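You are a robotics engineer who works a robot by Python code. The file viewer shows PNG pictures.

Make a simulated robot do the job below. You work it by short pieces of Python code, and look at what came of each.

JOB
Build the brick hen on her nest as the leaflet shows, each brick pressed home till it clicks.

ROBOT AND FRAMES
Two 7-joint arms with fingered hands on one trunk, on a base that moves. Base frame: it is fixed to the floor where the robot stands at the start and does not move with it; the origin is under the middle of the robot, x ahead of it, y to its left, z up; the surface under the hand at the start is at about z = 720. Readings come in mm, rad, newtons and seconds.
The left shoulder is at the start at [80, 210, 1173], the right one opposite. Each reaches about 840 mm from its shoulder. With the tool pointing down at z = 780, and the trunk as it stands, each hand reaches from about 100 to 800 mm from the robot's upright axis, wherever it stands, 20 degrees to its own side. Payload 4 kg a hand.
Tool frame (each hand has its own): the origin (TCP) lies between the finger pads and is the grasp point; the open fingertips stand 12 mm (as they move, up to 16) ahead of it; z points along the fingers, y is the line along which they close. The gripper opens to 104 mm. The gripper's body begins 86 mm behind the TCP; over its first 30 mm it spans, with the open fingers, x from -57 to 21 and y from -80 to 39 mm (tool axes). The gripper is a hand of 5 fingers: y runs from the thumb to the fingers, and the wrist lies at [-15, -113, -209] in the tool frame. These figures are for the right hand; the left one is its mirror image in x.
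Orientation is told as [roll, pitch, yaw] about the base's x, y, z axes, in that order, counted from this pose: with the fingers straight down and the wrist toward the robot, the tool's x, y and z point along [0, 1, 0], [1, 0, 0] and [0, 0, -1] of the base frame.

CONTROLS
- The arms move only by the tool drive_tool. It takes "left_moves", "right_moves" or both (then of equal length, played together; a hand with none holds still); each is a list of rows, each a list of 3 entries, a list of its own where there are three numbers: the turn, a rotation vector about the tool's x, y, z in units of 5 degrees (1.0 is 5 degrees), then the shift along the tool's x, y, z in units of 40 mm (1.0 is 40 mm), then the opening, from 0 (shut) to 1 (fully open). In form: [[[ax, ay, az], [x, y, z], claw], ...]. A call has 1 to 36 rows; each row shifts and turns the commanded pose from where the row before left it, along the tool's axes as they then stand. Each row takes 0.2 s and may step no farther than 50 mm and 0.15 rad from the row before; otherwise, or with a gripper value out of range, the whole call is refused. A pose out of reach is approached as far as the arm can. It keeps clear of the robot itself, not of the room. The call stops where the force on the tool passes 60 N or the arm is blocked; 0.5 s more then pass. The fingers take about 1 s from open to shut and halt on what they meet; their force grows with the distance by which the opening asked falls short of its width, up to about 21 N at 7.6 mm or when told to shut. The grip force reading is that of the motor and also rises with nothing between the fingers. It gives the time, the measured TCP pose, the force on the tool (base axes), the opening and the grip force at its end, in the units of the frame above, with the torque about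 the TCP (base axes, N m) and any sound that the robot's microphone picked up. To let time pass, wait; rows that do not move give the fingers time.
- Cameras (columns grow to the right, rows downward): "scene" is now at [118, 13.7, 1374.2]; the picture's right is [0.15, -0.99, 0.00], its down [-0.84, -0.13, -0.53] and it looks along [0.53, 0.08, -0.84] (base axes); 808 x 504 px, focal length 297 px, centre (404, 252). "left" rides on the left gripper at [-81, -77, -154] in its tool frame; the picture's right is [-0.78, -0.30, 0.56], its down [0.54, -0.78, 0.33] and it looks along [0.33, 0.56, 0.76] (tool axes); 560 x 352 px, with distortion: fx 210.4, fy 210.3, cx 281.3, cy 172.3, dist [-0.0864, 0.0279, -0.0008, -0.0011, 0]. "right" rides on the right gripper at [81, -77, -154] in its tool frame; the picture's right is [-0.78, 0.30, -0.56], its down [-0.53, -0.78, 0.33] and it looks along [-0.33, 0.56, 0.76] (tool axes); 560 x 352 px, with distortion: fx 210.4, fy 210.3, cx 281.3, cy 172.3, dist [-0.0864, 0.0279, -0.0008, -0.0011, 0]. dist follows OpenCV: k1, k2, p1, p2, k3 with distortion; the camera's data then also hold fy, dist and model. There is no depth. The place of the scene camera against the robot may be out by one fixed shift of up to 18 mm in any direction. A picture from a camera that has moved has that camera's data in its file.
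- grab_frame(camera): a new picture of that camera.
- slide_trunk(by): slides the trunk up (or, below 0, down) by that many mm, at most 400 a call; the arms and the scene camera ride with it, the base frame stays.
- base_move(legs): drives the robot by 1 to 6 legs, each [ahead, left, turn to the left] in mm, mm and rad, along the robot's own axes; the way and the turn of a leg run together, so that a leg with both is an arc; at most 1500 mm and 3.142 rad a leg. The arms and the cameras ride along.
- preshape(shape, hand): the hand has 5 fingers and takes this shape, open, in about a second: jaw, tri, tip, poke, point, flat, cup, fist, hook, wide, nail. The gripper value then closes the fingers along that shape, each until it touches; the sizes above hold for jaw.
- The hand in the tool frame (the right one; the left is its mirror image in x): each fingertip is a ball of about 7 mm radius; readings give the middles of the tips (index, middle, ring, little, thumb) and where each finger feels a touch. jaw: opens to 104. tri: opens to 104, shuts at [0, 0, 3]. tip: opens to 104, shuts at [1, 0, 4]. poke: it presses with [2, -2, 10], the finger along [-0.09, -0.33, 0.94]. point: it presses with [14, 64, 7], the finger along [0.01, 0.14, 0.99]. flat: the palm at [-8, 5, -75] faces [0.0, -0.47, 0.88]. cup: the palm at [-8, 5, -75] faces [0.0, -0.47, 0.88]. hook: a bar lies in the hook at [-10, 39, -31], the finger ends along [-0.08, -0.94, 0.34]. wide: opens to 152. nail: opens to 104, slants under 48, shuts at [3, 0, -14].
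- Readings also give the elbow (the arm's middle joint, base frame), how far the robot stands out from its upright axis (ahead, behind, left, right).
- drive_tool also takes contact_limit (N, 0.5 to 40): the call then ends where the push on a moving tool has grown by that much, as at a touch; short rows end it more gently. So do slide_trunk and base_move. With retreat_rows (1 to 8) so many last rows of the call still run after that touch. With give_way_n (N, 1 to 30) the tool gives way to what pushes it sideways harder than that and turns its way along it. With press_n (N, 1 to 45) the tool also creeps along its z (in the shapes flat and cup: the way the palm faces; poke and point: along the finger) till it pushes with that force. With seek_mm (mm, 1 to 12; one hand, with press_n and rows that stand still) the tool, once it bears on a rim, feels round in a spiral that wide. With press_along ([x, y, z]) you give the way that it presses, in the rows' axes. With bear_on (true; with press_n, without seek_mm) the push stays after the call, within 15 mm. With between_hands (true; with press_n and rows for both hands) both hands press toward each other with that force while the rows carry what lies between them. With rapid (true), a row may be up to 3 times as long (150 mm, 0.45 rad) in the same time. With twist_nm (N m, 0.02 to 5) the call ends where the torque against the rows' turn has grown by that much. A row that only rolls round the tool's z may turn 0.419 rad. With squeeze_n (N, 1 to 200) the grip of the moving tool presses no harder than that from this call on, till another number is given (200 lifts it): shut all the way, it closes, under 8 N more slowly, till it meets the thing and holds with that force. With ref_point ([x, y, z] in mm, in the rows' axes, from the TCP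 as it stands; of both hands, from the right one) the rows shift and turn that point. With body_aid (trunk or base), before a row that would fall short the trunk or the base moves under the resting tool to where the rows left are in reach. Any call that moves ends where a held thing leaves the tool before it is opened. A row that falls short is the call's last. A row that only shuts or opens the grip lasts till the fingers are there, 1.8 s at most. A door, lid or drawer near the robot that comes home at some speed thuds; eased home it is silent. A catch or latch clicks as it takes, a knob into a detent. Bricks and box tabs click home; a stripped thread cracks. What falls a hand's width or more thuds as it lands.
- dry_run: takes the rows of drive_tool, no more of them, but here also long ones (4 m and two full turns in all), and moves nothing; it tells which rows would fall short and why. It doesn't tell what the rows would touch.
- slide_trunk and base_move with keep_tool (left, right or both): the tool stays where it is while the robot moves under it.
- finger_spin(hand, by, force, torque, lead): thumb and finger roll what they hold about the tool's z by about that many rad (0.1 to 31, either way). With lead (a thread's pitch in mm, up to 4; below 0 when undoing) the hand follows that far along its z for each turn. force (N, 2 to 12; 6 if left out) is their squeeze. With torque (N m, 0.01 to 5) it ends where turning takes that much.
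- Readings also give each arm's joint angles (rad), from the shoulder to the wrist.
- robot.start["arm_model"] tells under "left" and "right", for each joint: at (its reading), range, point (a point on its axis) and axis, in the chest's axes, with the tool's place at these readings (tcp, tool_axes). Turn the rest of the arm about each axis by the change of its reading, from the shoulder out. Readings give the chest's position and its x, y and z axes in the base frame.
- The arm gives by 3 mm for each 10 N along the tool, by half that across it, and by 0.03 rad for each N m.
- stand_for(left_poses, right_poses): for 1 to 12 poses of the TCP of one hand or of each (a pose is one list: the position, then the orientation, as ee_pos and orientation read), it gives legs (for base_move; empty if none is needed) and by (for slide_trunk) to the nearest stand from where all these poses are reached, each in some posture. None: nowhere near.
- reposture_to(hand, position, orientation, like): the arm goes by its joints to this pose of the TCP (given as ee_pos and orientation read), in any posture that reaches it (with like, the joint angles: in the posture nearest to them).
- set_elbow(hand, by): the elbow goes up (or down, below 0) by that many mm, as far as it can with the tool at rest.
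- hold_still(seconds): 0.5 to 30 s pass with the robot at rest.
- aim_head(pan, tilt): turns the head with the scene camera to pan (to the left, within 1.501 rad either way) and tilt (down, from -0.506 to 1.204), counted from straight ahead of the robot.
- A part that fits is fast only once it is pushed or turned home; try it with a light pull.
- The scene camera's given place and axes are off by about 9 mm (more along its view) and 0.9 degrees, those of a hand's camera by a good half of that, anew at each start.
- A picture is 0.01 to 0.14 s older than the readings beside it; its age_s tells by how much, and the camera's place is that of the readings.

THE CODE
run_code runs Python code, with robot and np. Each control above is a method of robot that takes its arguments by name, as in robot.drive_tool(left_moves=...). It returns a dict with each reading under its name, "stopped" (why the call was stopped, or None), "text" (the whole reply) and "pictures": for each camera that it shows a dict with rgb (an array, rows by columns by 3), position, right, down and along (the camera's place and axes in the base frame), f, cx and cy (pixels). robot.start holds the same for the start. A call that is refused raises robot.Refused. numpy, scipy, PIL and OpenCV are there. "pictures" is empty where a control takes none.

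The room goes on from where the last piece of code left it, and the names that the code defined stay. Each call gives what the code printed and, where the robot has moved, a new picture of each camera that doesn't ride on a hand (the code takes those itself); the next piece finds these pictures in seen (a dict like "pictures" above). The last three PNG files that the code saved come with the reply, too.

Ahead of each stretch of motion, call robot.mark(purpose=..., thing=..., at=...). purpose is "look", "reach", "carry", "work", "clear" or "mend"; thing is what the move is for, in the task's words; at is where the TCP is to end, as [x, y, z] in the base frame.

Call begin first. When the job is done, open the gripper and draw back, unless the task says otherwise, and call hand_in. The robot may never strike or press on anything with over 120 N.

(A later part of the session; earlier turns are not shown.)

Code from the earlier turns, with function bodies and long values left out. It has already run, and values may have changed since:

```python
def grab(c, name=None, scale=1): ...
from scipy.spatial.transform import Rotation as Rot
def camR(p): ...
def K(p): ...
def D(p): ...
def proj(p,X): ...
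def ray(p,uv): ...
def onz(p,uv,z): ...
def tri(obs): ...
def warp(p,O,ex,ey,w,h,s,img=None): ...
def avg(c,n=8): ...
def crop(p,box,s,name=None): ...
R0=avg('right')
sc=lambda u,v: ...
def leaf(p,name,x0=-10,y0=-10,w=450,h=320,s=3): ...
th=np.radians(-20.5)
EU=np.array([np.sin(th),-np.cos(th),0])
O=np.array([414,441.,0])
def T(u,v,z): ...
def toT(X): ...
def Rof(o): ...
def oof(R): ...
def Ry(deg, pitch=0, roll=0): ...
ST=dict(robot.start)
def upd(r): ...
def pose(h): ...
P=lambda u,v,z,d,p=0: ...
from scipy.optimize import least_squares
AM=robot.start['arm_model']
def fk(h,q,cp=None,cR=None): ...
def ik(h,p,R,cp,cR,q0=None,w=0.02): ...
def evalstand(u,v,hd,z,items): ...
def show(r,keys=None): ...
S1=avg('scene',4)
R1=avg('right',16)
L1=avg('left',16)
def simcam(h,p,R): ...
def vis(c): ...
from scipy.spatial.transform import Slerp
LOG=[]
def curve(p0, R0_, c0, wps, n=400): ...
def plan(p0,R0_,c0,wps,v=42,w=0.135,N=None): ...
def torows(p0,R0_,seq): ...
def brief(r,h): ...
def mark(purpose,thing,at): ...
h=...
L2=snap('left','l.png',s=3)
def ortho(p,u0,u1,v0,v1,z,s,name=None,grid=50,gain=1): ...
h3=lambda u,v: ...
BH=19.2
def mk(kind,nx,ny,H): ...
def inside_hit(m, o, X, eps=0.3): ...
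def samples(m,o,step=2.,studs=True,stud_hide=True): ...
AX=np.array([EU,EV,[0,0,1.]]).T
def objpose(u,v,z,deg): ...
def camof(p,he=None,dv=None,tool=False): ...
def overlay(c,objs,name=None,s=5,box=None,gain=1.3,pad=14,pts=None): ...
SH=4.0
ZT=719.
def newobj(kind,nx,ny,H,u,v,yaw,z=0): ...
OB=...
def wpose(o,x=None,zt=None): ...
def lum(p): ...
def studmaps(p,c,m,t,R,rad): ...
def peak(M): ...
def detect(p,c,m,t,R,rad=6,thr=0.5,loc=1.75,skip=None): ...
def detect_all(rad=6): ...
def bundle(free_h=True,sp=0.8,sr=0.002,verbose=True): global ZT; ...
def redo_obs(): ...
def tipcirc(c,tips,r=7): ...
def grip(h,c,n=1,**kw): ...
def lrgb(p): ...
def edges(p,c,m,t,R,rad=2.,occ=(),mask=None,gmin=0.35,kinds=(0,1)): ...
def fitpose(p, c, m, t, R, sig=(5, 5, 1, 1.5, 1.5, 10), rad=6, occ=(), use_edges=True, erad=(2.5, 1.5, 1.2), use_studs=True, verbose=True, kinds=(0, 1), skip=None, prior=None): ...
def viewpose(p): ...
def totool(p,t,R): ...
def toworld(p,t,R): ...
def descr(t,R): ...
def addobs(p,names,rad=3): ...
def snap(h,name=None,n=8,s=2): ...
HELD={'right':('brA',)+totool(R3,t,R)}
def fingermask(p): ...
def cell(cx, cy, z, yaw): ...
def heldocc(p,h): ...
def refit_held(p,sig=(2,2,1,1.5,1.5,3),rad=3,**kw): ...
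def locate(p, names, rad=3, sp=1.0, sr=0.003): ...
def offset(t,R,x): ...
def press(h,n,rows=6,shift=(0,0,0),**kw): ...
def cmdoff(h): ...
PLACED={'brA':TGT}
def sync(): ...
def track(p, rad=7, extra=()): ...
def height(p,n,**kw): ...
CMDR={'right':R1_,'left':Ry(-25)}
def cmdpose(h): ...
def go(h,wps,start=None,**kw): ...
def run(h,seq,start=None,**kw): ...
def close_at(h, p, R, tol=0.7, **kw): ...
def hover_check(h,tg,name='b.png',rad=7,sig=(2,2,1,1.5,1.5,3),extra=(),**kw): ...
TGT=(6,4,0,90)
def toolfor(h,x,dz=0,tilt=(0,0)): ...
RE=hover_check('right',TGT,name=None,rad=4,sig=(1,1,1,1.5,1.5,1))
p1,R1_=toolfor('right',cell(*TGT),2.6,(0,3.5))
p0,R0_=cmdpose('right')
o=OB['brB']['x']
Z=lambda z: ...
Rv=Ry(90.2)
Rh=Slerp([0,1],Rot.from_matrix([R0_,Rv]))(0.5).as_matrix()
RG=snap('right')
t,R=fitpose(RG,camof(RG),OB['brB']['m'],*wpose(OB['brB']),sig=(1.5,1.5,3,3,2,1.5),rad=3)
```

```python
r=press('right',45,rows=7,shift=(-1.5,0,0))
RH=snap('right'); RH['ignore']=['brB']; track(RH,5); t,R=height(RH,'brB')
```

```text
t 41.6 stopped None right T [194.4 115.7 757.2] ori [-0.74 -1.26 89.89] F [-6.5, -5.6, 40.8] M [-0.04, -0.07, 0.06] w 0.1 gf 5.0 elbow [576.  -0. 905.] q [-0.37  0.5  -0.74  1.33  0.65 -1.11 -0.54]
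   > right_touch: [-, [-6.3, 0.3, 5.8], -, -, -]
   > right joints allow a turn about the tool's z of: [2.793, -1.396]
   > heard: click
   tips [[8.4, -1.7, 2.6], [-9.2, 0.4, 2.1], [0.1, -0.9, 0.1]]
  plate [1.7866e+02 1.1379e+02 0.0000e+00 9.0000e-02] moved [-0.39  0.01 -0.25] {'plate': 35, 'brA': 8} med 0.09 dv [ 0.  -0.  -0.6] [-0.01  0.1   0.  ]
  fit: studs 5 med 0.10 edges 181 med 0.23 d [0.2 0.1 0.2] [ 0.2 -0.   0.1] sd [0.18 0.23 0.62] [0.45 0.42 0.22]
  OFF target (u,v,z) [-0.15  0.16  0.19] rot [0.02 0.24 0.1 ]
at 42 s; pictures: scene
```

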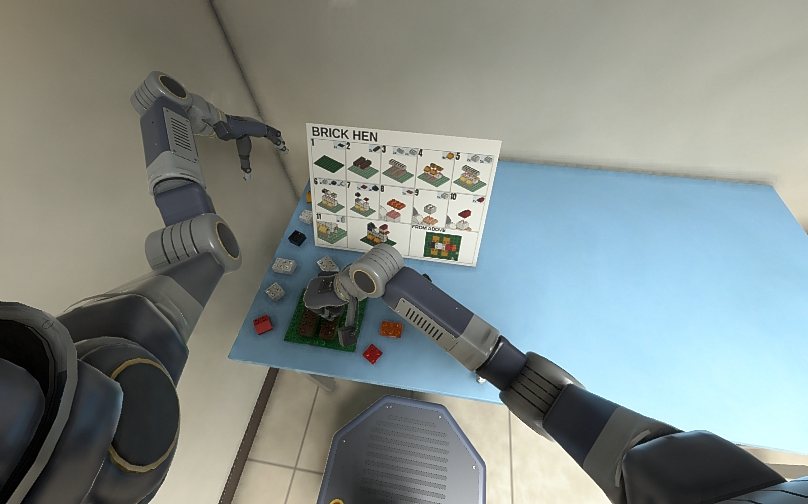

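```python
cL2=camof(L2)
h7=lambda x,y:(270+(x+.5)/7-.5,20+(y+.5)/7-.5)
def from2(c,a,b,z):
    A=toT(onz(c,[a,b],z)); return A
for n,a,b in [('y1',(505,1090),(470,1155)),('y2',(372,922),(337,980)),('y3',(370,693),(424,694)),('w24',(600,297),(677,372))]:
    A=from2(cL2,h7(*a),h7(*b),ZT+23.2); print(n,A,np.linalg.norm(A[0]-A[1]),np.degrees(np.arctan2(*(A[1]-A[0])[[1,0]])))
print('egg',toT(onz(cL2,h7(557,507),ZT+23.2)))
print('base',toT(onz(cL2,[h3(1069,440),h3(1170,290),h3(1493,652)],ZT+1)))
print('table',toT(onz(cL2,[h3(758,437),h3(988,103),h3(1565,1056)],ZT)))
print('floor corner',toT(onz(cL2,[h3(958,710),h3(1330,1050)],0)))
cL1=camof(L1); cR1=camof(R1); cR0=camof(R0)
print('TR',toT(tri([(cR1,h(744,198) if callable(h) else (371.75,98.75)),(cR0,(406.75,138.25))])[0]))
# top left corner: ray of L1 against the left edge's plane
d=ray(cL1,(405/2-.25,166/2-.25))[0]; o=cL1['position']; uL=84.; s=(uL-toT(o)[0])/(d@EU); print('TL',toT(o+d*s))
print('BL',toT(onz(cL1,(631/2-.25,410/2-.25),ZT)),'BR',toT(onz(cR1,(484/2-.25,461/2-.25),ZT)))
crop(L2,(340,40,420,130),12,'a.png')
```

```text
y1 [[ 29.6 472.7 743.5]
 [ 14.  470.3 743.5]] 15.783535725559084 -171.25383773744488
y2 [[ 45.9 525.7 743.5]
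 [ 30.  524.1 743.5]] 15.980300372646317 -174.2537307902037
y3 [[ 95.2 566.7 743.5]
 [100.6 552.6 743.5]] 15.098675438593961 -69.04422326936788
w24 [[214.9 581.  743.5]
 [199.1 547.  743.5]] 37.49186578446051 -114.92457035543646
egg [[156.8 552.8 743.5]]
base [[ 83.6 493.5 721.3]
 [182.5 496.8 721.3]
 [ 86.1 301.6 721.3]]
table [[-20.8 708.8 720.3]
 [289.6 715.3 720.3]
 [-14.6 234.7 720.3]]
floor corner [[-231.6  736.1    0. ]
 [-220.7  127.2    0. ]]
TR [501.8 446.7 986.9]
TL [ 84.  454.2 982.7]
BL [[ 85.4 302.1 720.3]] BR [[507.2 305.7 720.3]]
at 42 s; pictures: a.png
```

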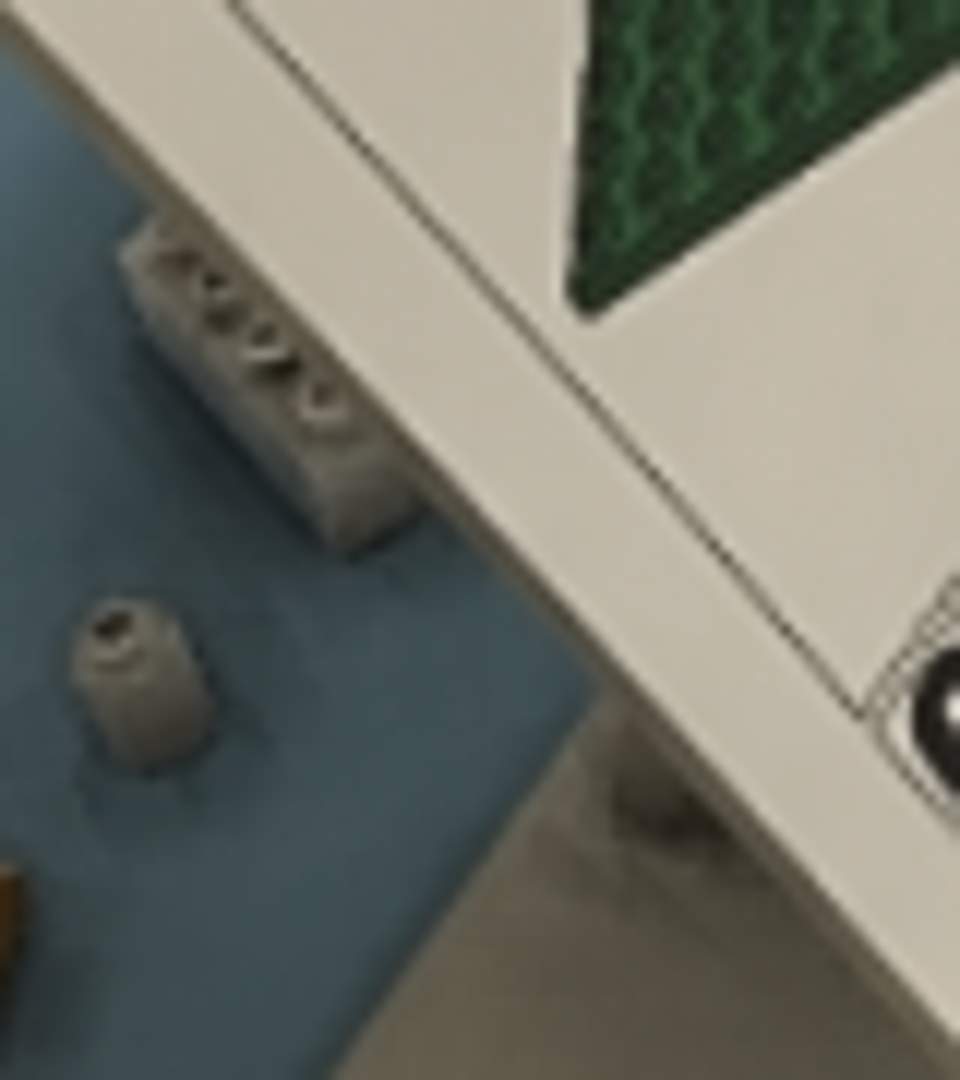

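```python
p0,R0_=cmdpose('right'); print(toT(p0))
mark('clear','second brown 2x6 brick (step 2)',T(640,70,850))
pa=pose('right')[0]
run('right',[(np.r_[p0[:2],748]+(pa-p0)*[.5,.5,0],R0_,0.0),(np.r_[pa[:2],765],R0_,0.0),(np.r_[pa[:2],785],R0_,0.05)]+plan(np.r_[pa[:2],785],R0_,0.05,[(T(260,110,840),Ry(80),0.3),(T(640,70,850),Ry(45),0.5)]),start=(p0,R0_))
mark('look','the gap between the trunk and the table',T(640,70,850))
r=upd(robot.aim_head(pan=0.3,tilt=1.2)); print(r['head pan, tilt'],r['stands out'])
S2=avg('scene',2); print({k:v for k,v in S2.items() if k!='rgb'}); crop(S2,(0,0,808,504),2,'s.png')
```

```text
[196.2 113.6 734.8]
t 45.4 stopped None right T [640.6  67.8 850.6] ori [ 0.34  0.11 44.97] F [0.0, -0.1, 0.9] M [-0.01, -0.03, 0.05] w 50.8 gf 0.0 elbow [ 571. -182.  880.] q [ 0.61 -0.15  0.14  2.3   0.75 -2.   -1.16]
   > right joints allow a turn about the tool's z of: [0.524, 0.0]
[0.3, 1.199] [719.0, 270.0, 562.0, 388.0]
{'position': array([ 175.4,  124.4, 1359.2]), 'right': array([-5.710e-02, -9.984e-01,  1.000e-04]), 'down': array([-0.9307,  0.0532, -0.3619]), 'along': array([ 0.3613, -0.0207, -0.9322]), 'f': 297.3, 'cx': 404.0, 'cy': 252.0, 'age_s': 0.047, 'std': np.float64(0.40110714940541675)}
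at 46 s; pictures: scene, s.png
```

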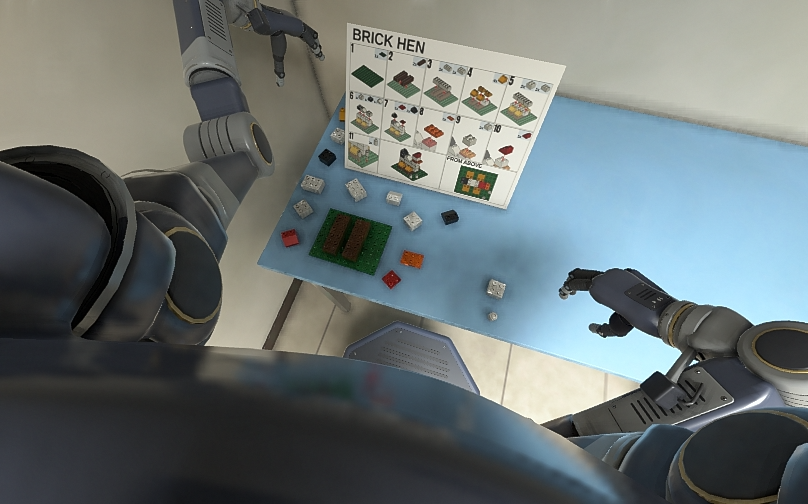

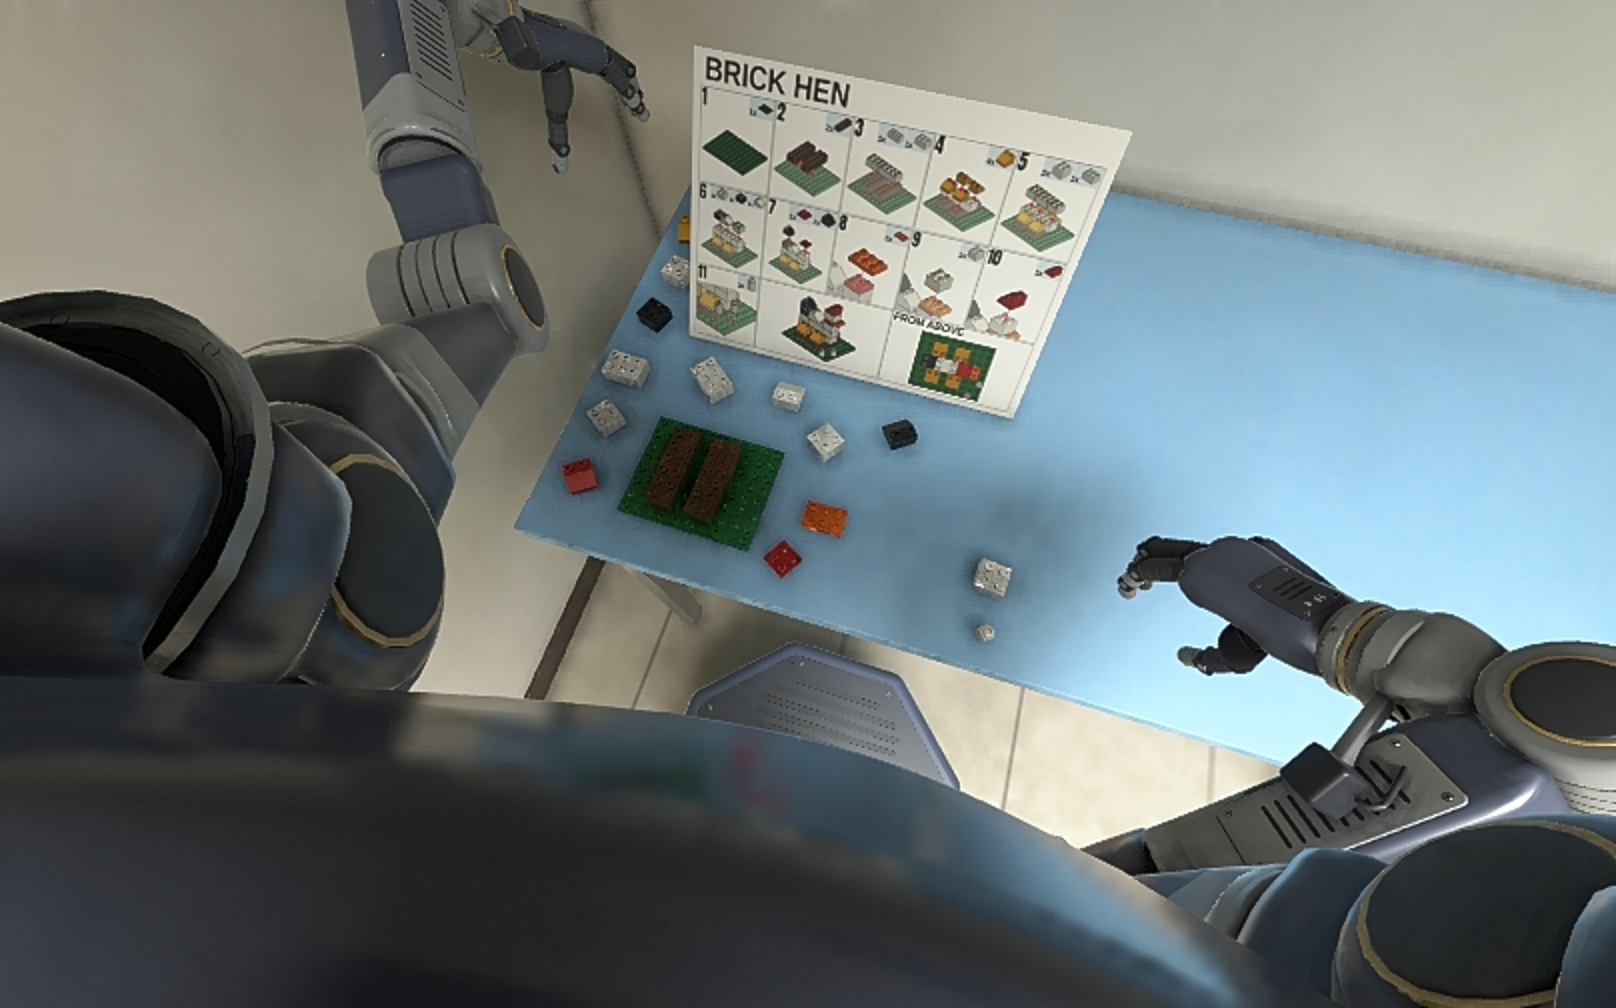

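```python
RI=snap('right','r.png',s=3); print(toT(camof(RI)['position']))
c=camof(RI)
for z in (300,500,720,900):
    print(z,[proj(c,T(399,-207+d,z)).round() for d in (0,60,120,200)], [(T(399,-207+d,z)-c['position'])@c['along'] for d in (0,120)])
```

```text
[ 634.4  -40.8 1002.5]
300 [array([ 29., 191.]), array([ 65., 186.]), array([ 95., 181.]), array([129., 176.])] [np.float64(467.05490646863564), np.float64(542.6025496756056)]
500 [array([-29., 158.]), array([ 35., 154.]), array([ 81., 151.]), array([128., 147.])] [np.float64(314.9518874569494), np.float64(390.49953066391936)]
720 [array([-556.,  -49.]), array([-87.,  49.]), array([40., 70.]), array([126.,  78.])] [np.float64(147.63856654409457), np.float64(223.18620975106452)]
900 [array([-93692127., -55477715.]), array([-24690., -18874.]), array([-623., -753.]), array([ 115., -111.])] [np.float64(10.745849433576979), np.float64(86.29349264054692)]
at 46 s; pictures: r.png
```

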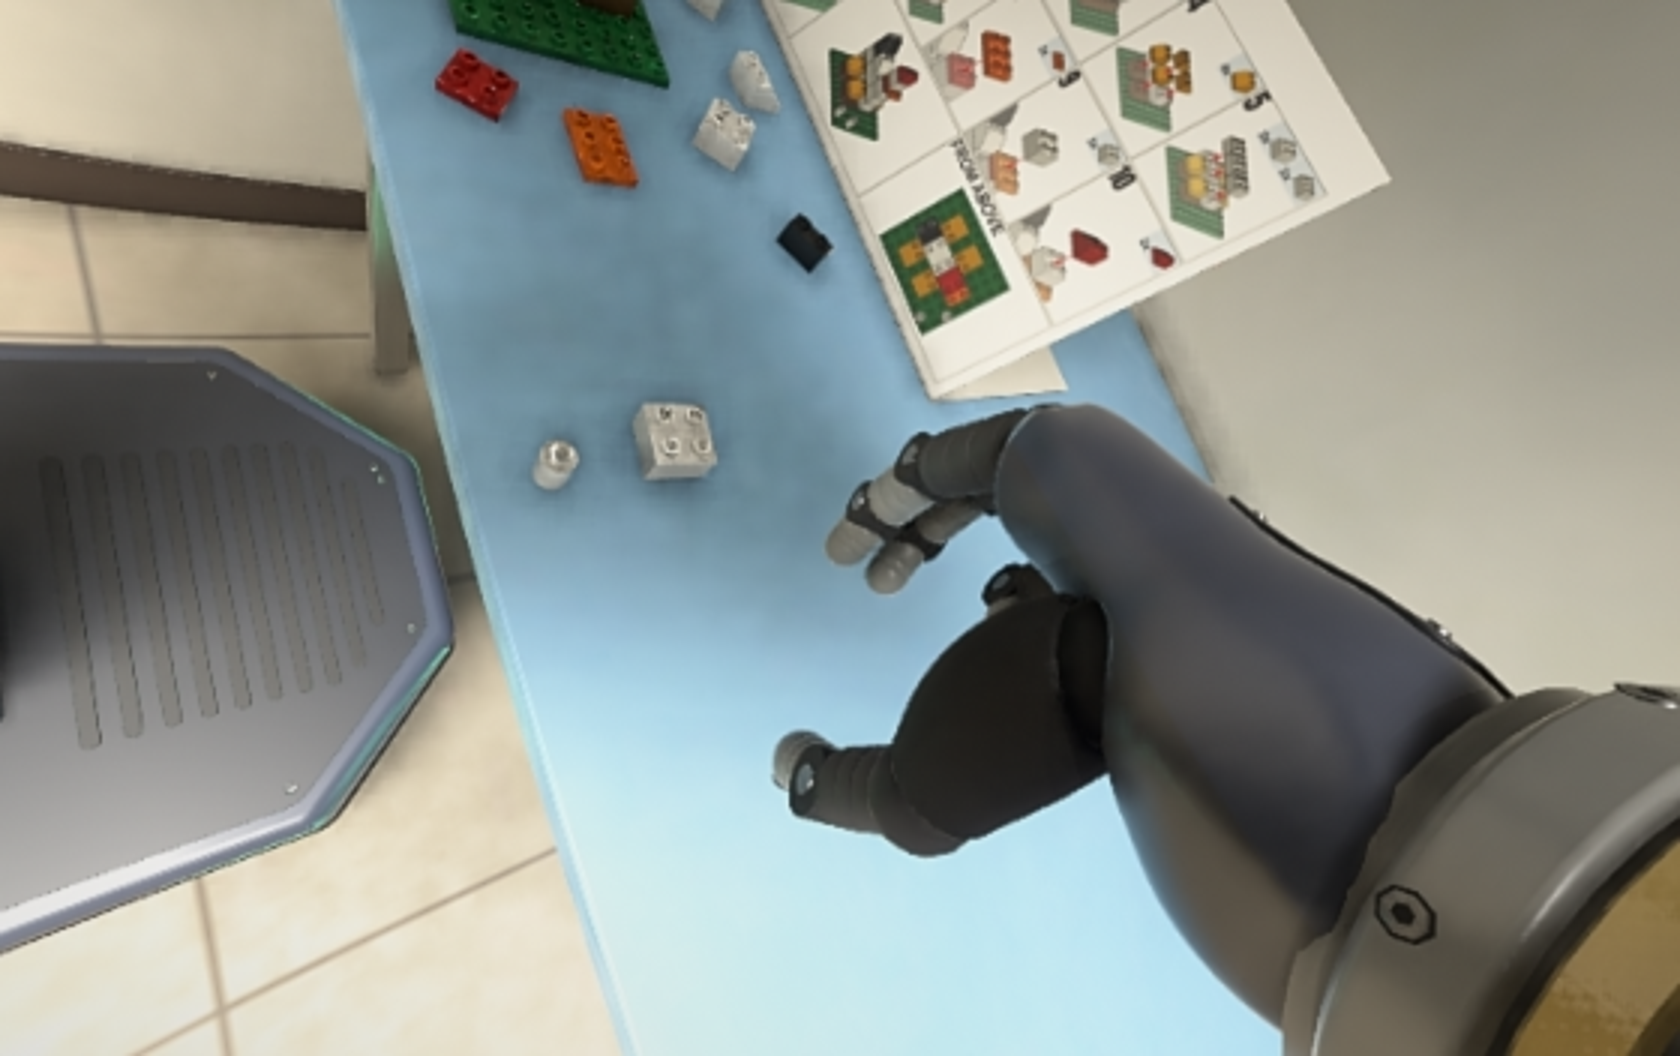

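```python
c=camof(RI)
for a,b in [((418,462),(386,394)),((453,645),(443,404)),((325,825),(487,461)),((222,349),(335,433))]:
    X,e=tri([(c,h3(*a)),(S1,b)]); print(toT(X)-[400,-210,0],e)
for z in (200,250,300): print(z,toT(onz(c,[h3(3,620),h3(3,718),h3(418,462),h3(453,645),h3(325,825),h3(222,349)],z))-[400,-210,0])
print('leg',toT(onz(c,[h3(375,372),h3(405,372)],0)))
print('table edge',toT(onz(c,[h3(335,0),h3(470,580),h3(622,1050)],ZT)))
print('stand',toT(onz(c,[h3(1067,390),h3(1052,350),h3(932,400)],ZT)))
ortho(c,470,580,0,130,ZT+23.2,8,'a.png',grid=10,gain=1.0)
```

```text
[-95.6 245.4 234.4] [array([-0.8,  0.1]), array([ 0.1, -0.7])]
[108.4 245.5 186.7] [array([ 0.7, -0.2]), array([-0. ,  0.6])]
[247.7 105.  257. ] [array([-0.4,  0.3]), array([-0.1, -0.4])]
[-235.8  101.   248.3] [array([ 1.2, -0.2]), array([-0.1,  1. ])]
200 [[  -4.4  -66.4  200. ]
 [  77.4  -71.2  200. ]
 [-110.5  251.2  200. ]
 [ 110.6  242.2  200. ]
 [ 248.4  101.1  200. ]
 [-265.3   93.7  200. ]]
250 [[  10.5  -51.7  250. ]
 [  87.2  -56.3  250. ]
 [ -89.   246.1  250. ]
 [ 118.3  237.7  250. ]
 [ 247.5  105.3  250. ]
 [-234.2   98.4  250. ]]
300 [[  25.3  -37.   300. ]
 [  97.   -41.3  300. ]
 [ -67.5  241.   300. ]
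 [ 126.   233.1  300. ]
 [ 246.6  109.6  300. ]
 [-203.1  103.1  300. ]]
leg [[52.2 32.5  0. ]
 [53.9 71.1  0. ]]
table edge [[258.2  -3.5 720.3]
 [566.7  -3.6 720.3]
 [755.6   2.5 720.3]]
stand [[503.7 494.6 720.3]
 [461.9 499.7 720.3]
 [504.4 307.8 720.3]]
at 46 s; pictures: a.png
```

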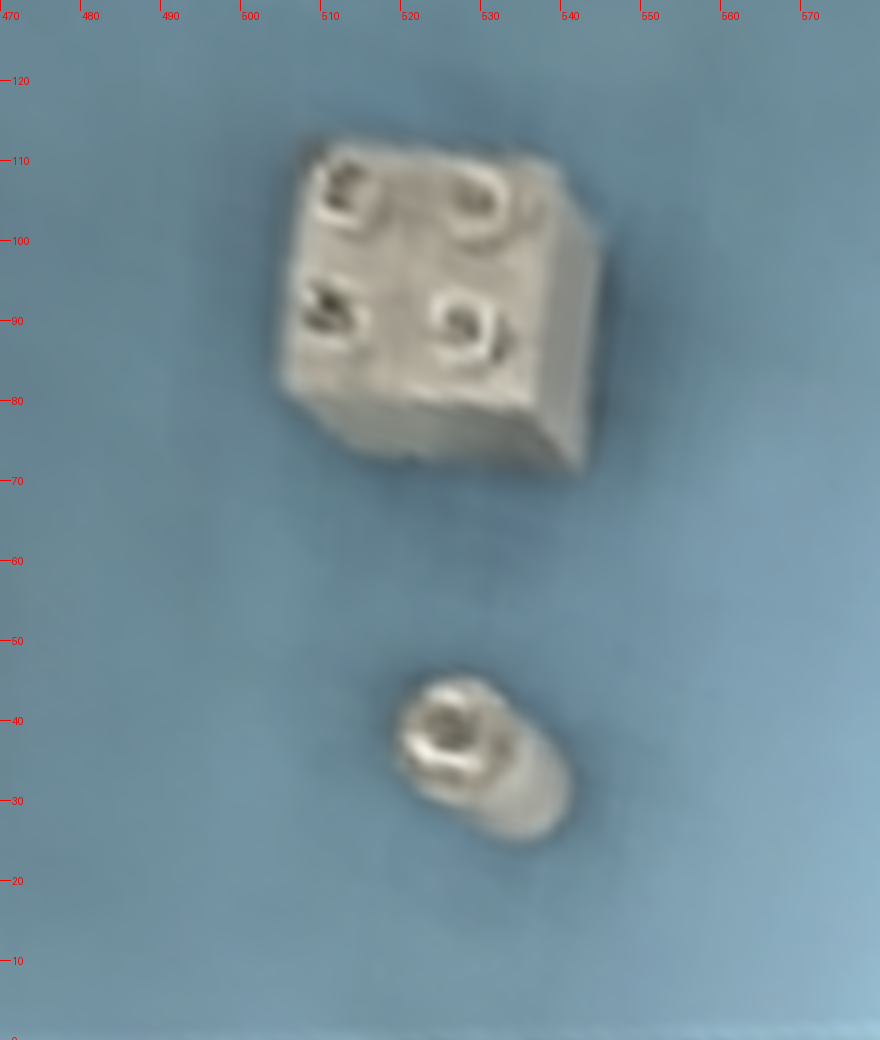

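```python
OB['w22d']=newobj('box',2,2,BH,520.5,97.7,-6); OB['egg1']=newobj('round',1,1,BH,526,39,0)
OB['y1']=newobj('slope',2,2,BH,23,463.6,-81.3); OB['y2']=newobj('slope',2,2,BH,37.2,532.9,95.7); OB['y3']=newobj('slope',2,2,BH,105.4,562.5,21)
OB['w24']=newobj('box',4,2,BH,216.5,565,65); OB['egg2']=newobj('round',1,1,BH,156.8,552.8,0); OB['blue']=newobj('box',2,2,BH,32,593,10)
LP=np.array([(302,720),(449,987),(458,983),(496,720.)])
def polydist(P2,poly):
    d=np.full(len(P2),1e9); ins=np.ones(len(P2),bool)
    for i in range(len(poly)):
        a,b=poly[i],poly[(i+1)%len(poly)]; e=b-a; t=np.clip((P2-a)@e/(e@e),0,1); d=np.minimum(d,np.linalg.norm(P2-a-t[:,None]*e,axis=1))
        ins&=(e[0]*(P2[:,1]-a[1])-e[1]*(P2[:,0]-a[0]))<0
    return np.where(ins,-d,d)
def roomdist(X):
    Q=(X-O)@AX; d2=polydist(Q[:,1:],LP); du=np.maximum(83-Q[:,0],Q[:,0]-507)
    dl=np.where((du>0)&(d2>0),np.hypot(du,d2),np.maximum(du,d2))
    return dl,np.minimum(Q[:,0]+218,733-Q[:,1]),Q[:,2]-720
HS=np.array([(0,25,3,9),(0,-28,3,9),(0,45,-20,12),(-15,45,-20,12),(0,-42,-22,12),(0,-40,-50,16),(5,55,-55,14),(-20,55,-55,14),(-42,45,-60,14),(-40,0,-62,14),(-15,15,-92,40),(0,-35,-85,25),(-15,-35,-120,42),(-15,-72,-153,45),(-15,-113,-209,52),(81,-77,-154,32),(50,-90,-175,15)],float)
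def handsph(h,p,R):
    S=HS[:,:3]*[1 if h=='right' else -1,1,1]; return S@R.T+p,HS[:,3]
def armsph(h,q,cp,cR):
    p,R,pts=fk(h,q,cp,cR); X,r=handsph(h,p,R); s=np.linspace(0,1,6)[:,None]
    fa=pts[4]+(pts[5]-pts[4])*s; ua=pts[1]+(pts[3]-pts[1])*s
    return np.r_[X,fa,ua,pts[3:4]],np.r_[r,[45]*6,[58]*6,62],p,R,pts
def clear(h,q,cp,cR):
    X,r,p,R,pts=armsph(h,q,cp,cR); a,b,c=roomdist(X); return (a-r),(b-r),(c-r)[2:]
def chest(u,v,hd,z): return T(u,v,z)+Rot.from_euler('z',th+np.radians(hd)).apply([3,0,0]),Rot.from_euler('z',th+np.radians(hd)).as_matrix()
def solve(h,p,R,stand,q0=None,marg=45,tries=4):
    cp,cR=chest(*stand); rg=np.array(AM[h]['range']); lo,hi=rg[:,0]+.06,rg[:,1]-.06; lo[3]=0.25; best=None
    rng=np.random.default_rng(0); qn=np.array([0,0.7,0,1.0,0,-1.0,0.])
    for k in range(tries):
        qq=np.clip(qn+(rng.normal(0,.7,7) if k else 0) if q0 is None or k else q0,lo+1e-3,hi-1e-3)
        def f(q):
            X,r,a,b,pts=armsph(h,q,cp,cR); d1,d2,d3=roomdist(X[len(HS):]); rr=r[len(HS):]
            return np.r_[(a-p)/3,Rot.from_matrix(R.T@b).as_rotvec()*60,np.maximum(0,marg-d1+rr)/10,np.maximum(0,marg-d2+rr)/10,0.05*(q-qn)]
        s=least_squares(f,qq,bounds=(lo,hi),max_nfev=40)
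        if best is None or s.cost<best.cost: best=s
        if best.cost<0.05: break
    q=best.x; X,r,a,b,pts=armsph(h,q,cp,cR); c=clear(h,q,cp,cR)
    return dict(q=q,err=np.linalg.norm(a-p),rerr=np.degrees(np.linalg.norm(best.fun[3:6])/60),hand=c[0][:len(HS)].min(),arm=c[0][len(HS):].min(),wall=c[1].min(),elbow=toT(pts[3]),wrist=toT(pts[5]))
def fmt(s): return 'err %.0f/%.1f hand %.0f arm %.0f wall %.0f q %s elbow %s wrist %s'%(s['err'],s['rerr'],s['hand'],s['arm'],s['wall'],s['q'].round(2),s['elbow'].round(),s['wrist'].round())
import time; t0=time.time()
for stand in [(350,0,0,1250),(350,0,0,1350),(350,-35,-25,1250),(350,-35,-25,1350)]:
    print(stand)
    for yaw,roll in [(-115,0),(-115,15),(-115,-15),(-115,-30),(65,0),(65,-15),(65,15),(-25,0)]:
        R=Ry(yaw,0,roll); print('  ',yaw,roll,fmt(solve('left',T(216,565,738),R,stand,tries=2)))
print(time.time()-t0)
```

```text
(350, 0, 0, 1250)
   -115 0 err 14/5.2 hand -3 arm 16 wall 84 q [ 0.14  1.14 -2.3   0.25  2.8  -1.21 -2.2 ] elbow [  88.  355. 1139.] wrist [126. 597. 965.]
   -115 15 err 7/1.8 hand -13 arm 4 wall 102 q [ 0.25  1.14 -2.23  0.38  2.8  -1.09 -2.4 ] elbow [  56.  346. 1138.] wrist [103. 580. 954.]
   -115 -15 err 31/12.5 hand -2 arm 25 wall 80 q [ 0.09  1.17 -2.38  0.25  2.8  -1.26 -2.02] elbow [ 102.  360. 1147.] wrist [145. 602. 974.]
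   -115 -30 err 49/20.4 hand -2 arm 31 wall 77 q [ 0.06  1.18 -2.43  0.25  2.8  -1.32 -1.87] elbow [ 111.  363. 1152.] wrist [158. 604. 979.]
   65 0 err 11/4.1 hand 11 arm -13 wall 77 q [-0.64  1.24  2.33  0.66 -2.8  -0.81  1.7 ] elbow [ 323.  303. 1165.] wrist [306. 525. 962.]
   65 -15 err 15/3.5 hand -59 arm -51 wall 154 q [-1.14  0.79  1.68  1.1  -1.5  -0.64  1.46] elbow [ 343.  153. 1041.] wrist [284. 430. 938.]
   65 15 err 10/2.8 hand 45 arm -4 wall 57 q [-0.48  1.13  2.23  0.25 -2.8  -1.2   1.62] elbow [ 283.  318. 1133.] wrist [325. 559. 959.]
   -25 0 err 13/4.3 hand -22 arm -32 wall 84 q [-0.54  1.24  2.23  1.04 -0.78 -0.72 -1.64] elbow [ 302.  319. 1165.] wrist [158. 492. 965.]
(350, 0, 0, 1350)
   -115 0 err 40/13.2 hand -43 arm 22 wall 134 q [ 0.13  0.99 -2.29  0.25  2.8  -0.94 -2.3 ] elbow [  91.  334. 1197.] wrist [134. 547. 989.]
   -115 15 err 28/7.7 hand -46 arm 6 wall 145 q [ 0.19  0.95 -2.18  0.25  2.8  -0.9  -2.52] elbow [  77.  324. 1185.] wrist [115. 536. 976.]
   -115 -15 err 55/20.1 hand -40 arm 33 wall 127 q [ 0.09  1.02 -2.38  0.25  2.8  -0.99 -2.1 ] elbow [ 103.  342. 1206.] wrist [149. 554. 999.]
   -115 -30 err 72/27.9 hand -38 arm 42 wall 121 q [ 0.06  1.04 -2.45  0.25  2.8  -1.06 -1.94] elbow [ 113.  346. 1213.] wrist [ 161.  560. 1007.]
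   65 0 err 17/4.0 hand -6 arm -20 wall 94 q [-0.48  0.94  2.19  0.25 -2.8  -0.83  1.89] elbow [ 270.  294. 1183.] wrist [295. 506. 972.]
   65 -15 err 15/3.5 hand -59 arm -51 wall 154 q [-0.84  0.58  1.24  0.63 -1.61 -0.64  1.97] elbow [ 272.  174. 1097.] wrist [284. 430. 939.]
   65 15 err 32/9.3 hand 3 arm -5 wall 95 q [-0.26  0.99 -2.51  0.25  1.69 -1.02  1.92] elbow [ 195.  336. 1201.] wrist [298. 514. 982.]
   -25 0 err 7/0.8 hand -46 arm -40 wall 97 q [-0.14  0.44  0.21  0.67  0.37 -0.57 -0.77] elbow [ 160.  190. 1071.] wrist [157. 468. 955.]
(350, -35, -25, 1250)
   -115 0 err 2/0.7 hand 20 arm 29 wall 56 q [ 0.71  1.14 -2.35  0.32  2.8  -1.29 -2.28] elbow [ 105.  391. 1139.] wrist [122. 625. 951.]
   -115 15 err 4/1.5 hand -11 arm 16 wall 99 q [ 0.93  1.21 -2.33  0.67  2.8  -0.99 -2.46] elbow [  47.  372. 1158.] wrist [101. 582. 950.]
   -115 -15 err 16/6.8 hand 28 arm 36 wall 45 q [ 0.62  1.14 -2.43  0.25  2.8  -1.37 -2.1 ] elbow [ 129.  398. 1140.] wrist [146. 637. 958.]
   -115 -30 err 34/14.4 hand 22 arm 42 wall 40 q [ 0.58  1.16 -2.49  0.25  2.8  -1.42 -1.94] elbow [ 143.  403. 1145.] wrist [166. 641. 962.]
   65 0 err 10/4.1 hand 11 arm -3 wall 77 q [-0.24  1.31  2.41  1.01 -2.8  -0.54  1.62] elbow [ 389.  346. 1188.] wrist [306. 525. 961.]
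   65 -15 err 6/1.1 hand -58 arm -51 wall 132 q [-0.76  0.61  1.59  1.27 -1.14 -0.8   1.27] elbow [ 362.  172. 1005.] wrist [288. 457. 944.]
   65 15 err 7/2.4 hand 49 arm 8 wall 53 q [-0.18  1.23  2.33  0.73 -2.8  -0.91  1.53] elbow [ 372.  353. 1163.] wrist [329. 564. 953.]
   -25 0 err 7/0.6 hand -49 arm -42 wall 99 q [ 1.38  0.36 -1.15  1.31  0.54 -0.85 -0.37] elbow [105. 169. 966.] wrist [156. 465. 954.]
(350, -35, -25, 1350)
   -115 0 err 24/8.6 hand -18 arm 33 wall 104 q [ 0.69  0.96 -2.34  0.25  2.8  -1.04 -2.38] elbow [ 117.  369. 1191.] wrist [133. 578. 975.]
   -115 15 err 13/3.7 hand -26 arm 14 wall 119 q [ 0.76  0.92 -2.22  0.25  2.8  -1.01 -2.63] elbow [ 100.  355. 1179.] wrist [109. 562. 962.]
   -115 -15 err 39/15.1 hand -12 arm 45 wall 93 q [ 0.65  0.97 -2.2   0.25  2.54 -1.11 -2.15] elbow [ 124.  372. 1192.] wrist [154. 588. 985.]
   -115 -30 err 56/22.5 hand -8 arm 45 wall 86 q [ 0.64  0.9  -1.46  0.25  1.68 -1.25 -1.92] elbow [ 127.  351. 1162.] wrist [171. 596. 993.]
   65 0 err 10/4.0 hand 11 arm -4 wall 77 q [-0.12  0.97  2.28  0.53 -2.8  -0.68  1.82] elbow [ 341.  335. 1192.] wrist [307. 525. 961.]
   65 -15 err 6/1.3 hand -57 arm -51 wall 131 q [-0.45  0.42  1.15  0.84 -1.19 -0.72  1.71] elbow [ 296.  186. 1074.] wrist [287. 458. 945.]
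   65 15 err 11/2.9 hand 36 arm 4 wall 64 q [ 0.01  0.92  2.19  0.25 -2.8  -0.98  1.71] elbow [ 311.  342. 1177.] wrist [323. 550. 960.]
   -25 0 err 6/0.7 hand -46 arm -40 wall 97 q [ 0.94  0.3  -0.63  0.89  0.62 -0.6  -0.71] elbow [ 148.  186. 1059.] wrist [157. 467. 955.]
12.201466798782349
at 46 s; pictures: none, as the robot has not moved
```

```python
def basepos(): 
    x,y,hd=ST['robot x, y, heading']; return toT([x,y,0])[:2],np.degrees(hd-th)
def base_to(u,v,**kw):
    x,y,hd=ST['robot x, y, heading']; d=T(u,v,0)[:2]-[x,y]; c,s=np.cos(hd),np.sin(hd)
    r=upd(robot.base_move(legs=[[float(c*d[0]+s*d[1]),float(-s*d[0]+c*d[1]),0.0]],**kw)); LOG.append(r['text'])
    print('base',basepos(),'stopped',r['stopped']); brief(r,'left'); brief(r,'right'); return r
mark('reach','white 2x4 brick behind the leaflet (step 3)',T(216,565,738))
r=upd(robot.aim_head(pan=0.5,tilt=0.95))
base_to(345,-15,keep_tool='left')
r=upd(robot.preshape(shape='tip',hand='left')); print(r['left_fingertips'],r['left_width'],r['chest position'],r['stands out'])
```

```text
base (array([344.1, -16.4]), np.float64(-0.011889065683470455)) stopped None
t 52.7 stopped None left T [-42.  430.8 878.6] ori [  0.11   0.11 -24.94] F [-1.0, -0.5, 0.2] M [0.0, 0.01, 0.01] w 103.9 gf 0.1 elbow [ 62. 169. 900.] q [ 0.65  0.49  0.11  1.7   0.56 -1.86 -0.93]
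t 52.7 stopped None right T [584.7 262.  849.9] ori [ 0.34  0.29 44.85] F [0.4, -0.7, 0.2] M [0.04, 0.0, 0.03] w 50.8 gf 0.1 elbow [516.  14. 879.] q [ 0.61 -0.15  0.14  2.3   0.74 -2.   -1.16]
[[0.1, 57.7, 3.2], [9.4, -3.4, -41.8], [25.5, -7.2, -51.7], [35.7, -8.3, -55.5], [0.3, -59.3, 1.7]] 98.9 [281.6, 123.7, 1172.6] [508.0, 270.0, 504.0, 388.0]
at 54 s; pictures: scene
```

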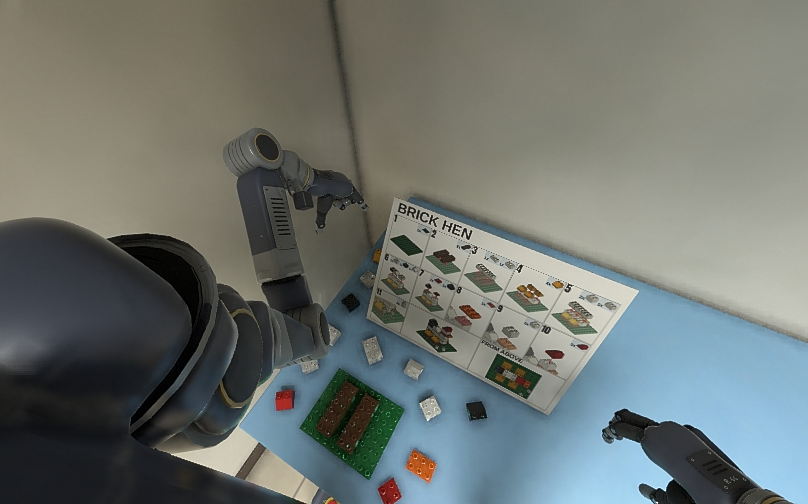

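```python
def chestnow(): return np.array(ST['chest position']),np.array(ST['chest axes']).T
def iknear(h,p,R,q0,cp,cR):
    rg=np.array(AM[h]['range']); q0=np.clip(q0,rg[:,0]+1e-3,rg[:,1]-1e-3)
    def f(q):
        a,b,_=fk(h,q,cp,cR); return np.r_[(a-p)/3,Rot.from_matrix(R.T@b).as_rotvec()*60,0.3*(q-q0)]
    return least_squares(f,q0,bounds=(rg[:,0],rg[:,1]),max_nfev=15).x
def brickdist(X,skip=()):
    d=np.full(len(X),1e9); who=np.array(['']*len(X),object)
    for n,o in OB.items():
        if n in skip or o.get('held'): continue
        t,R=wpose(o); Q=(X-t)@R; m=o['m']; lo=m['V'].min(0); hi=m['V'].max(0)+[0,0,SH]
        e=np.linalg.norm(np.maximum(0,np.maximum(lo-Q,Q-hi)),axis=1); who[e<d]=n; d=np.minimum(d,e)
    return d,who
def check(h,wps,start=None,q=None,every=2,skip=(),v=42,ch=None):
    p0,R0_=pose(h) if start is None else start; seq=plan(p0,R0_,0.5,[(a,b,0.5) for a,b,c in wps],v)
    q=np.array(ST[h+'_joint angles']) if q is None else q; cp,cR=chestnow() if ch is None else ch
    for i,(p,R,_) in enumerate(seq):
        q=iknear(h,p,R,q,cp,cR)
        if i%every==every-1 or i==len(seq)-1:
            X,r,a,b,pts=armsph(h,q,cp,cR); d1,d2,d3=roomdist(X); n=len(HS); bd,who=brickdist(X[2:],skip); k=np.argmin(bd-r[2:])
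            print(i,toT(p).round(),'err %.0f hand %.0f(%d) arm %.0f wall %.0f tab %.0f brick %.0f(%d %s)'%(np.linalg.norm(a-p),(d1-r)[:n].min(),np.argmin((d1-r)[:n]),(d1-r)[n:].min(),(d2-r).min(),(d3-r)[2:].min(),(bd-r[2:])[k],k+2,who[k]),'q',q.round(2),'el',toT(pts[3]).round())
    return q
CMDR['left']=Ry(-25)
wps=[(T(-20,545,865),Ry(-25,0,-10),0.8),(T(80,570,825),Ry(-25,0,-35),0.8)]
q=check('left',wps); go('left',wps,dry=True)
for roll in (-35,-45,-55):
    print(roll); check('left',[(T(216,565,790),Ry(-25,0,roll),0.8),(T(216,565,737),Ry(-25,0,roll),0.8)],start=wps[-1][:2],q=q,skip=['w24'])
```

```text
1 [-24. 487. 869.] err 0 hand 76(15) arm 125 wall 63 tab 134 brick 111(29 w23b) q [ 0.56  0.61  0.09  1.46  0.56 -1.77 -0.84] el [ 53. 199. 916.]
3 [ 21. 542. 849.] err 0 hand 45(15) arm 95 wall 68 tab 132 brick 108(3 blue) q [ 0.46  0.74  0.11  1.12  0.62 -1.67 -0.75] el [ 53. 235. 939.]
5 [ 69. 567. 829.] err 0 hand 45(15) arm 69 wall 75 tab 106 brick 86(3 blue) q [ 0.4   0.83  0.16  0.82  0.71 -1.62 -0.7 ] el [ 57. 259. 956.]
6 [ 80. 570. 825.] err 0 hand 45(15) arm 64 wall 78 tab 101 brick 84(3 blue) q [ 0.38  0.84  0.18  0.76  0.73 -1.61 -0.7 ] el [ 59. 262. 959.]
DRY 7 every row is in reach
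left fingertips at the last pose, as now bent (base frame): [[960.0, 124.0, 822.0], [940.0, 192.0, 854.0], [951.0, 207.0, 853.0], [958.0, 216.0, 850.0], [878.0, 208.0, 823.0]]
-35
1 [130. 568. 810.] err 0 hand 17(15) arm 31 wall 81 tab 86 brick 71(3 y3) q [ 0.28  0.75  0.17  0.87  0.74 -1.55 -0.63] el [ 85. 248. 940.]
3 [197. 566. 774.] err 0 hand 10(15) arm -17 wall 83 tab 50 brick 38(4 egg2) q [ 0.15  0.65  0.16  0.91  0.75 -1.4  -0.59] el [113. 230. 923.]
5 [216. 565. 737.] err 0 hand 4(15) arm -34 wall 84 tab 13 brick 16(4 egg2) q [ 0.12  0.64  0.16  0.81  0.77 -1.29 -0.65] el [119. 227. 920.]
-45
1 [130. 568. 810.] err 0 hand 24(15) arm 36 wall 80 tab 84 brick 70(3 y3) q [ 0.3   0.78  0.19  0.79  0.77 -1.56 -0.64] el [ 81. 255. 946.]
3 [197. 566. 774.] err 0 hand 21(15) arm -6 wall 81 tab 46 brick 36(4 egg2) q [ 0.19  0.73  0.22  0.71  0.83 -1.45 -0.63] el [105. 247. 936.]
5 [216. 565. 737.] err 0 hand 15(15) arm -20 wall 82 tab 9 brick 12(4 egg2) q [ 0.16  0.72  0.23  0.59  0.85 -1.34 -0.72] el [110. 248. 935.]
-55
1 [132. 568. 809.] err 0 hand 32(15) arm 37 wall 79 tab 81 brick 68(3 y3) q [ 0.31  0.81  0.22  0.7   0.8  -1.57 -0.65] el [ 76. 261. 952.]
3 [195. 566. 776.] err 0 hand 31(15) arm 4 wall 78 tab 42 brick 26(9 y3) q [ 0.24  0.82  0.28  0.46  0.89 -1.48 -0.69] el [ 92. 267. 954.]
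5 [216. 565. 737.] err 0 hand 25(15) arm -9 wall 79 tab 3 brick 6(5 egg2) q [ 0.23  0.86  0.29  0.25  0.9  -1.36 -0.82] el [ 92. 276. 962.]
at 54 s; pictures: scene
```

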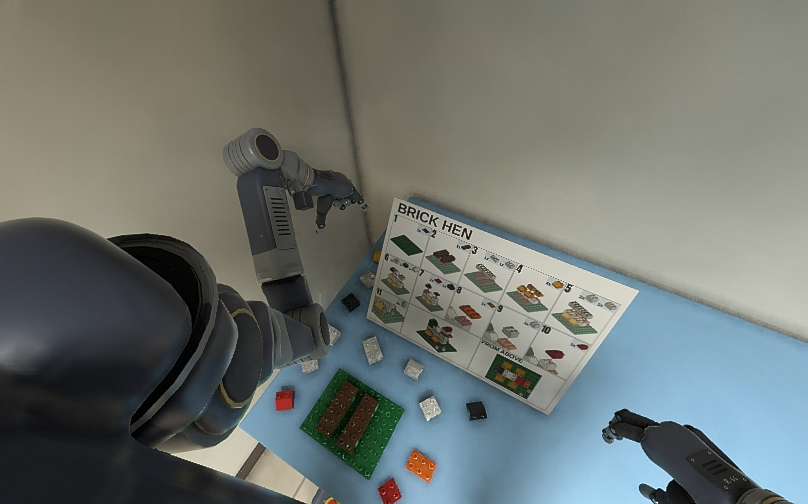

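```python
wps=[(T(-20,545,865),Ry(-25,0,-10),0.8),(T(70,575,828),Ry(-25,0,-35),0.8)]
go('left',wps,v=35)
L3=snap('left','l.png',s=3,n=12); print(toT(camof(L3)['position']))
ortho(camof(L3),-20,560,420,740,ZT+20,2.6,'a.png',gain=1.5)
```

```text
t 56.2 stopped None left T [ 69.7 574.7 826.1] ori [-34.66   0.17 -24.99] F [0.2, -0.5, -1.0] M [-0.01, -0.01, -0.02] w 85.4 gf 0.1 elbow [ 53. 267. 969.] q [ 0.41  0.88  0.17  0.72  0.72 -1.61 -0.72]
   > left joints allow a turn about the tool's z of: [0.349, -2.269]
   err [-0.3 -0.3 -1.9] [ 0.14  0.34 -0.1 ]
[  24.1  518.3 1004.6]
at 56 s; pictures: scene, l.png, a.png
```

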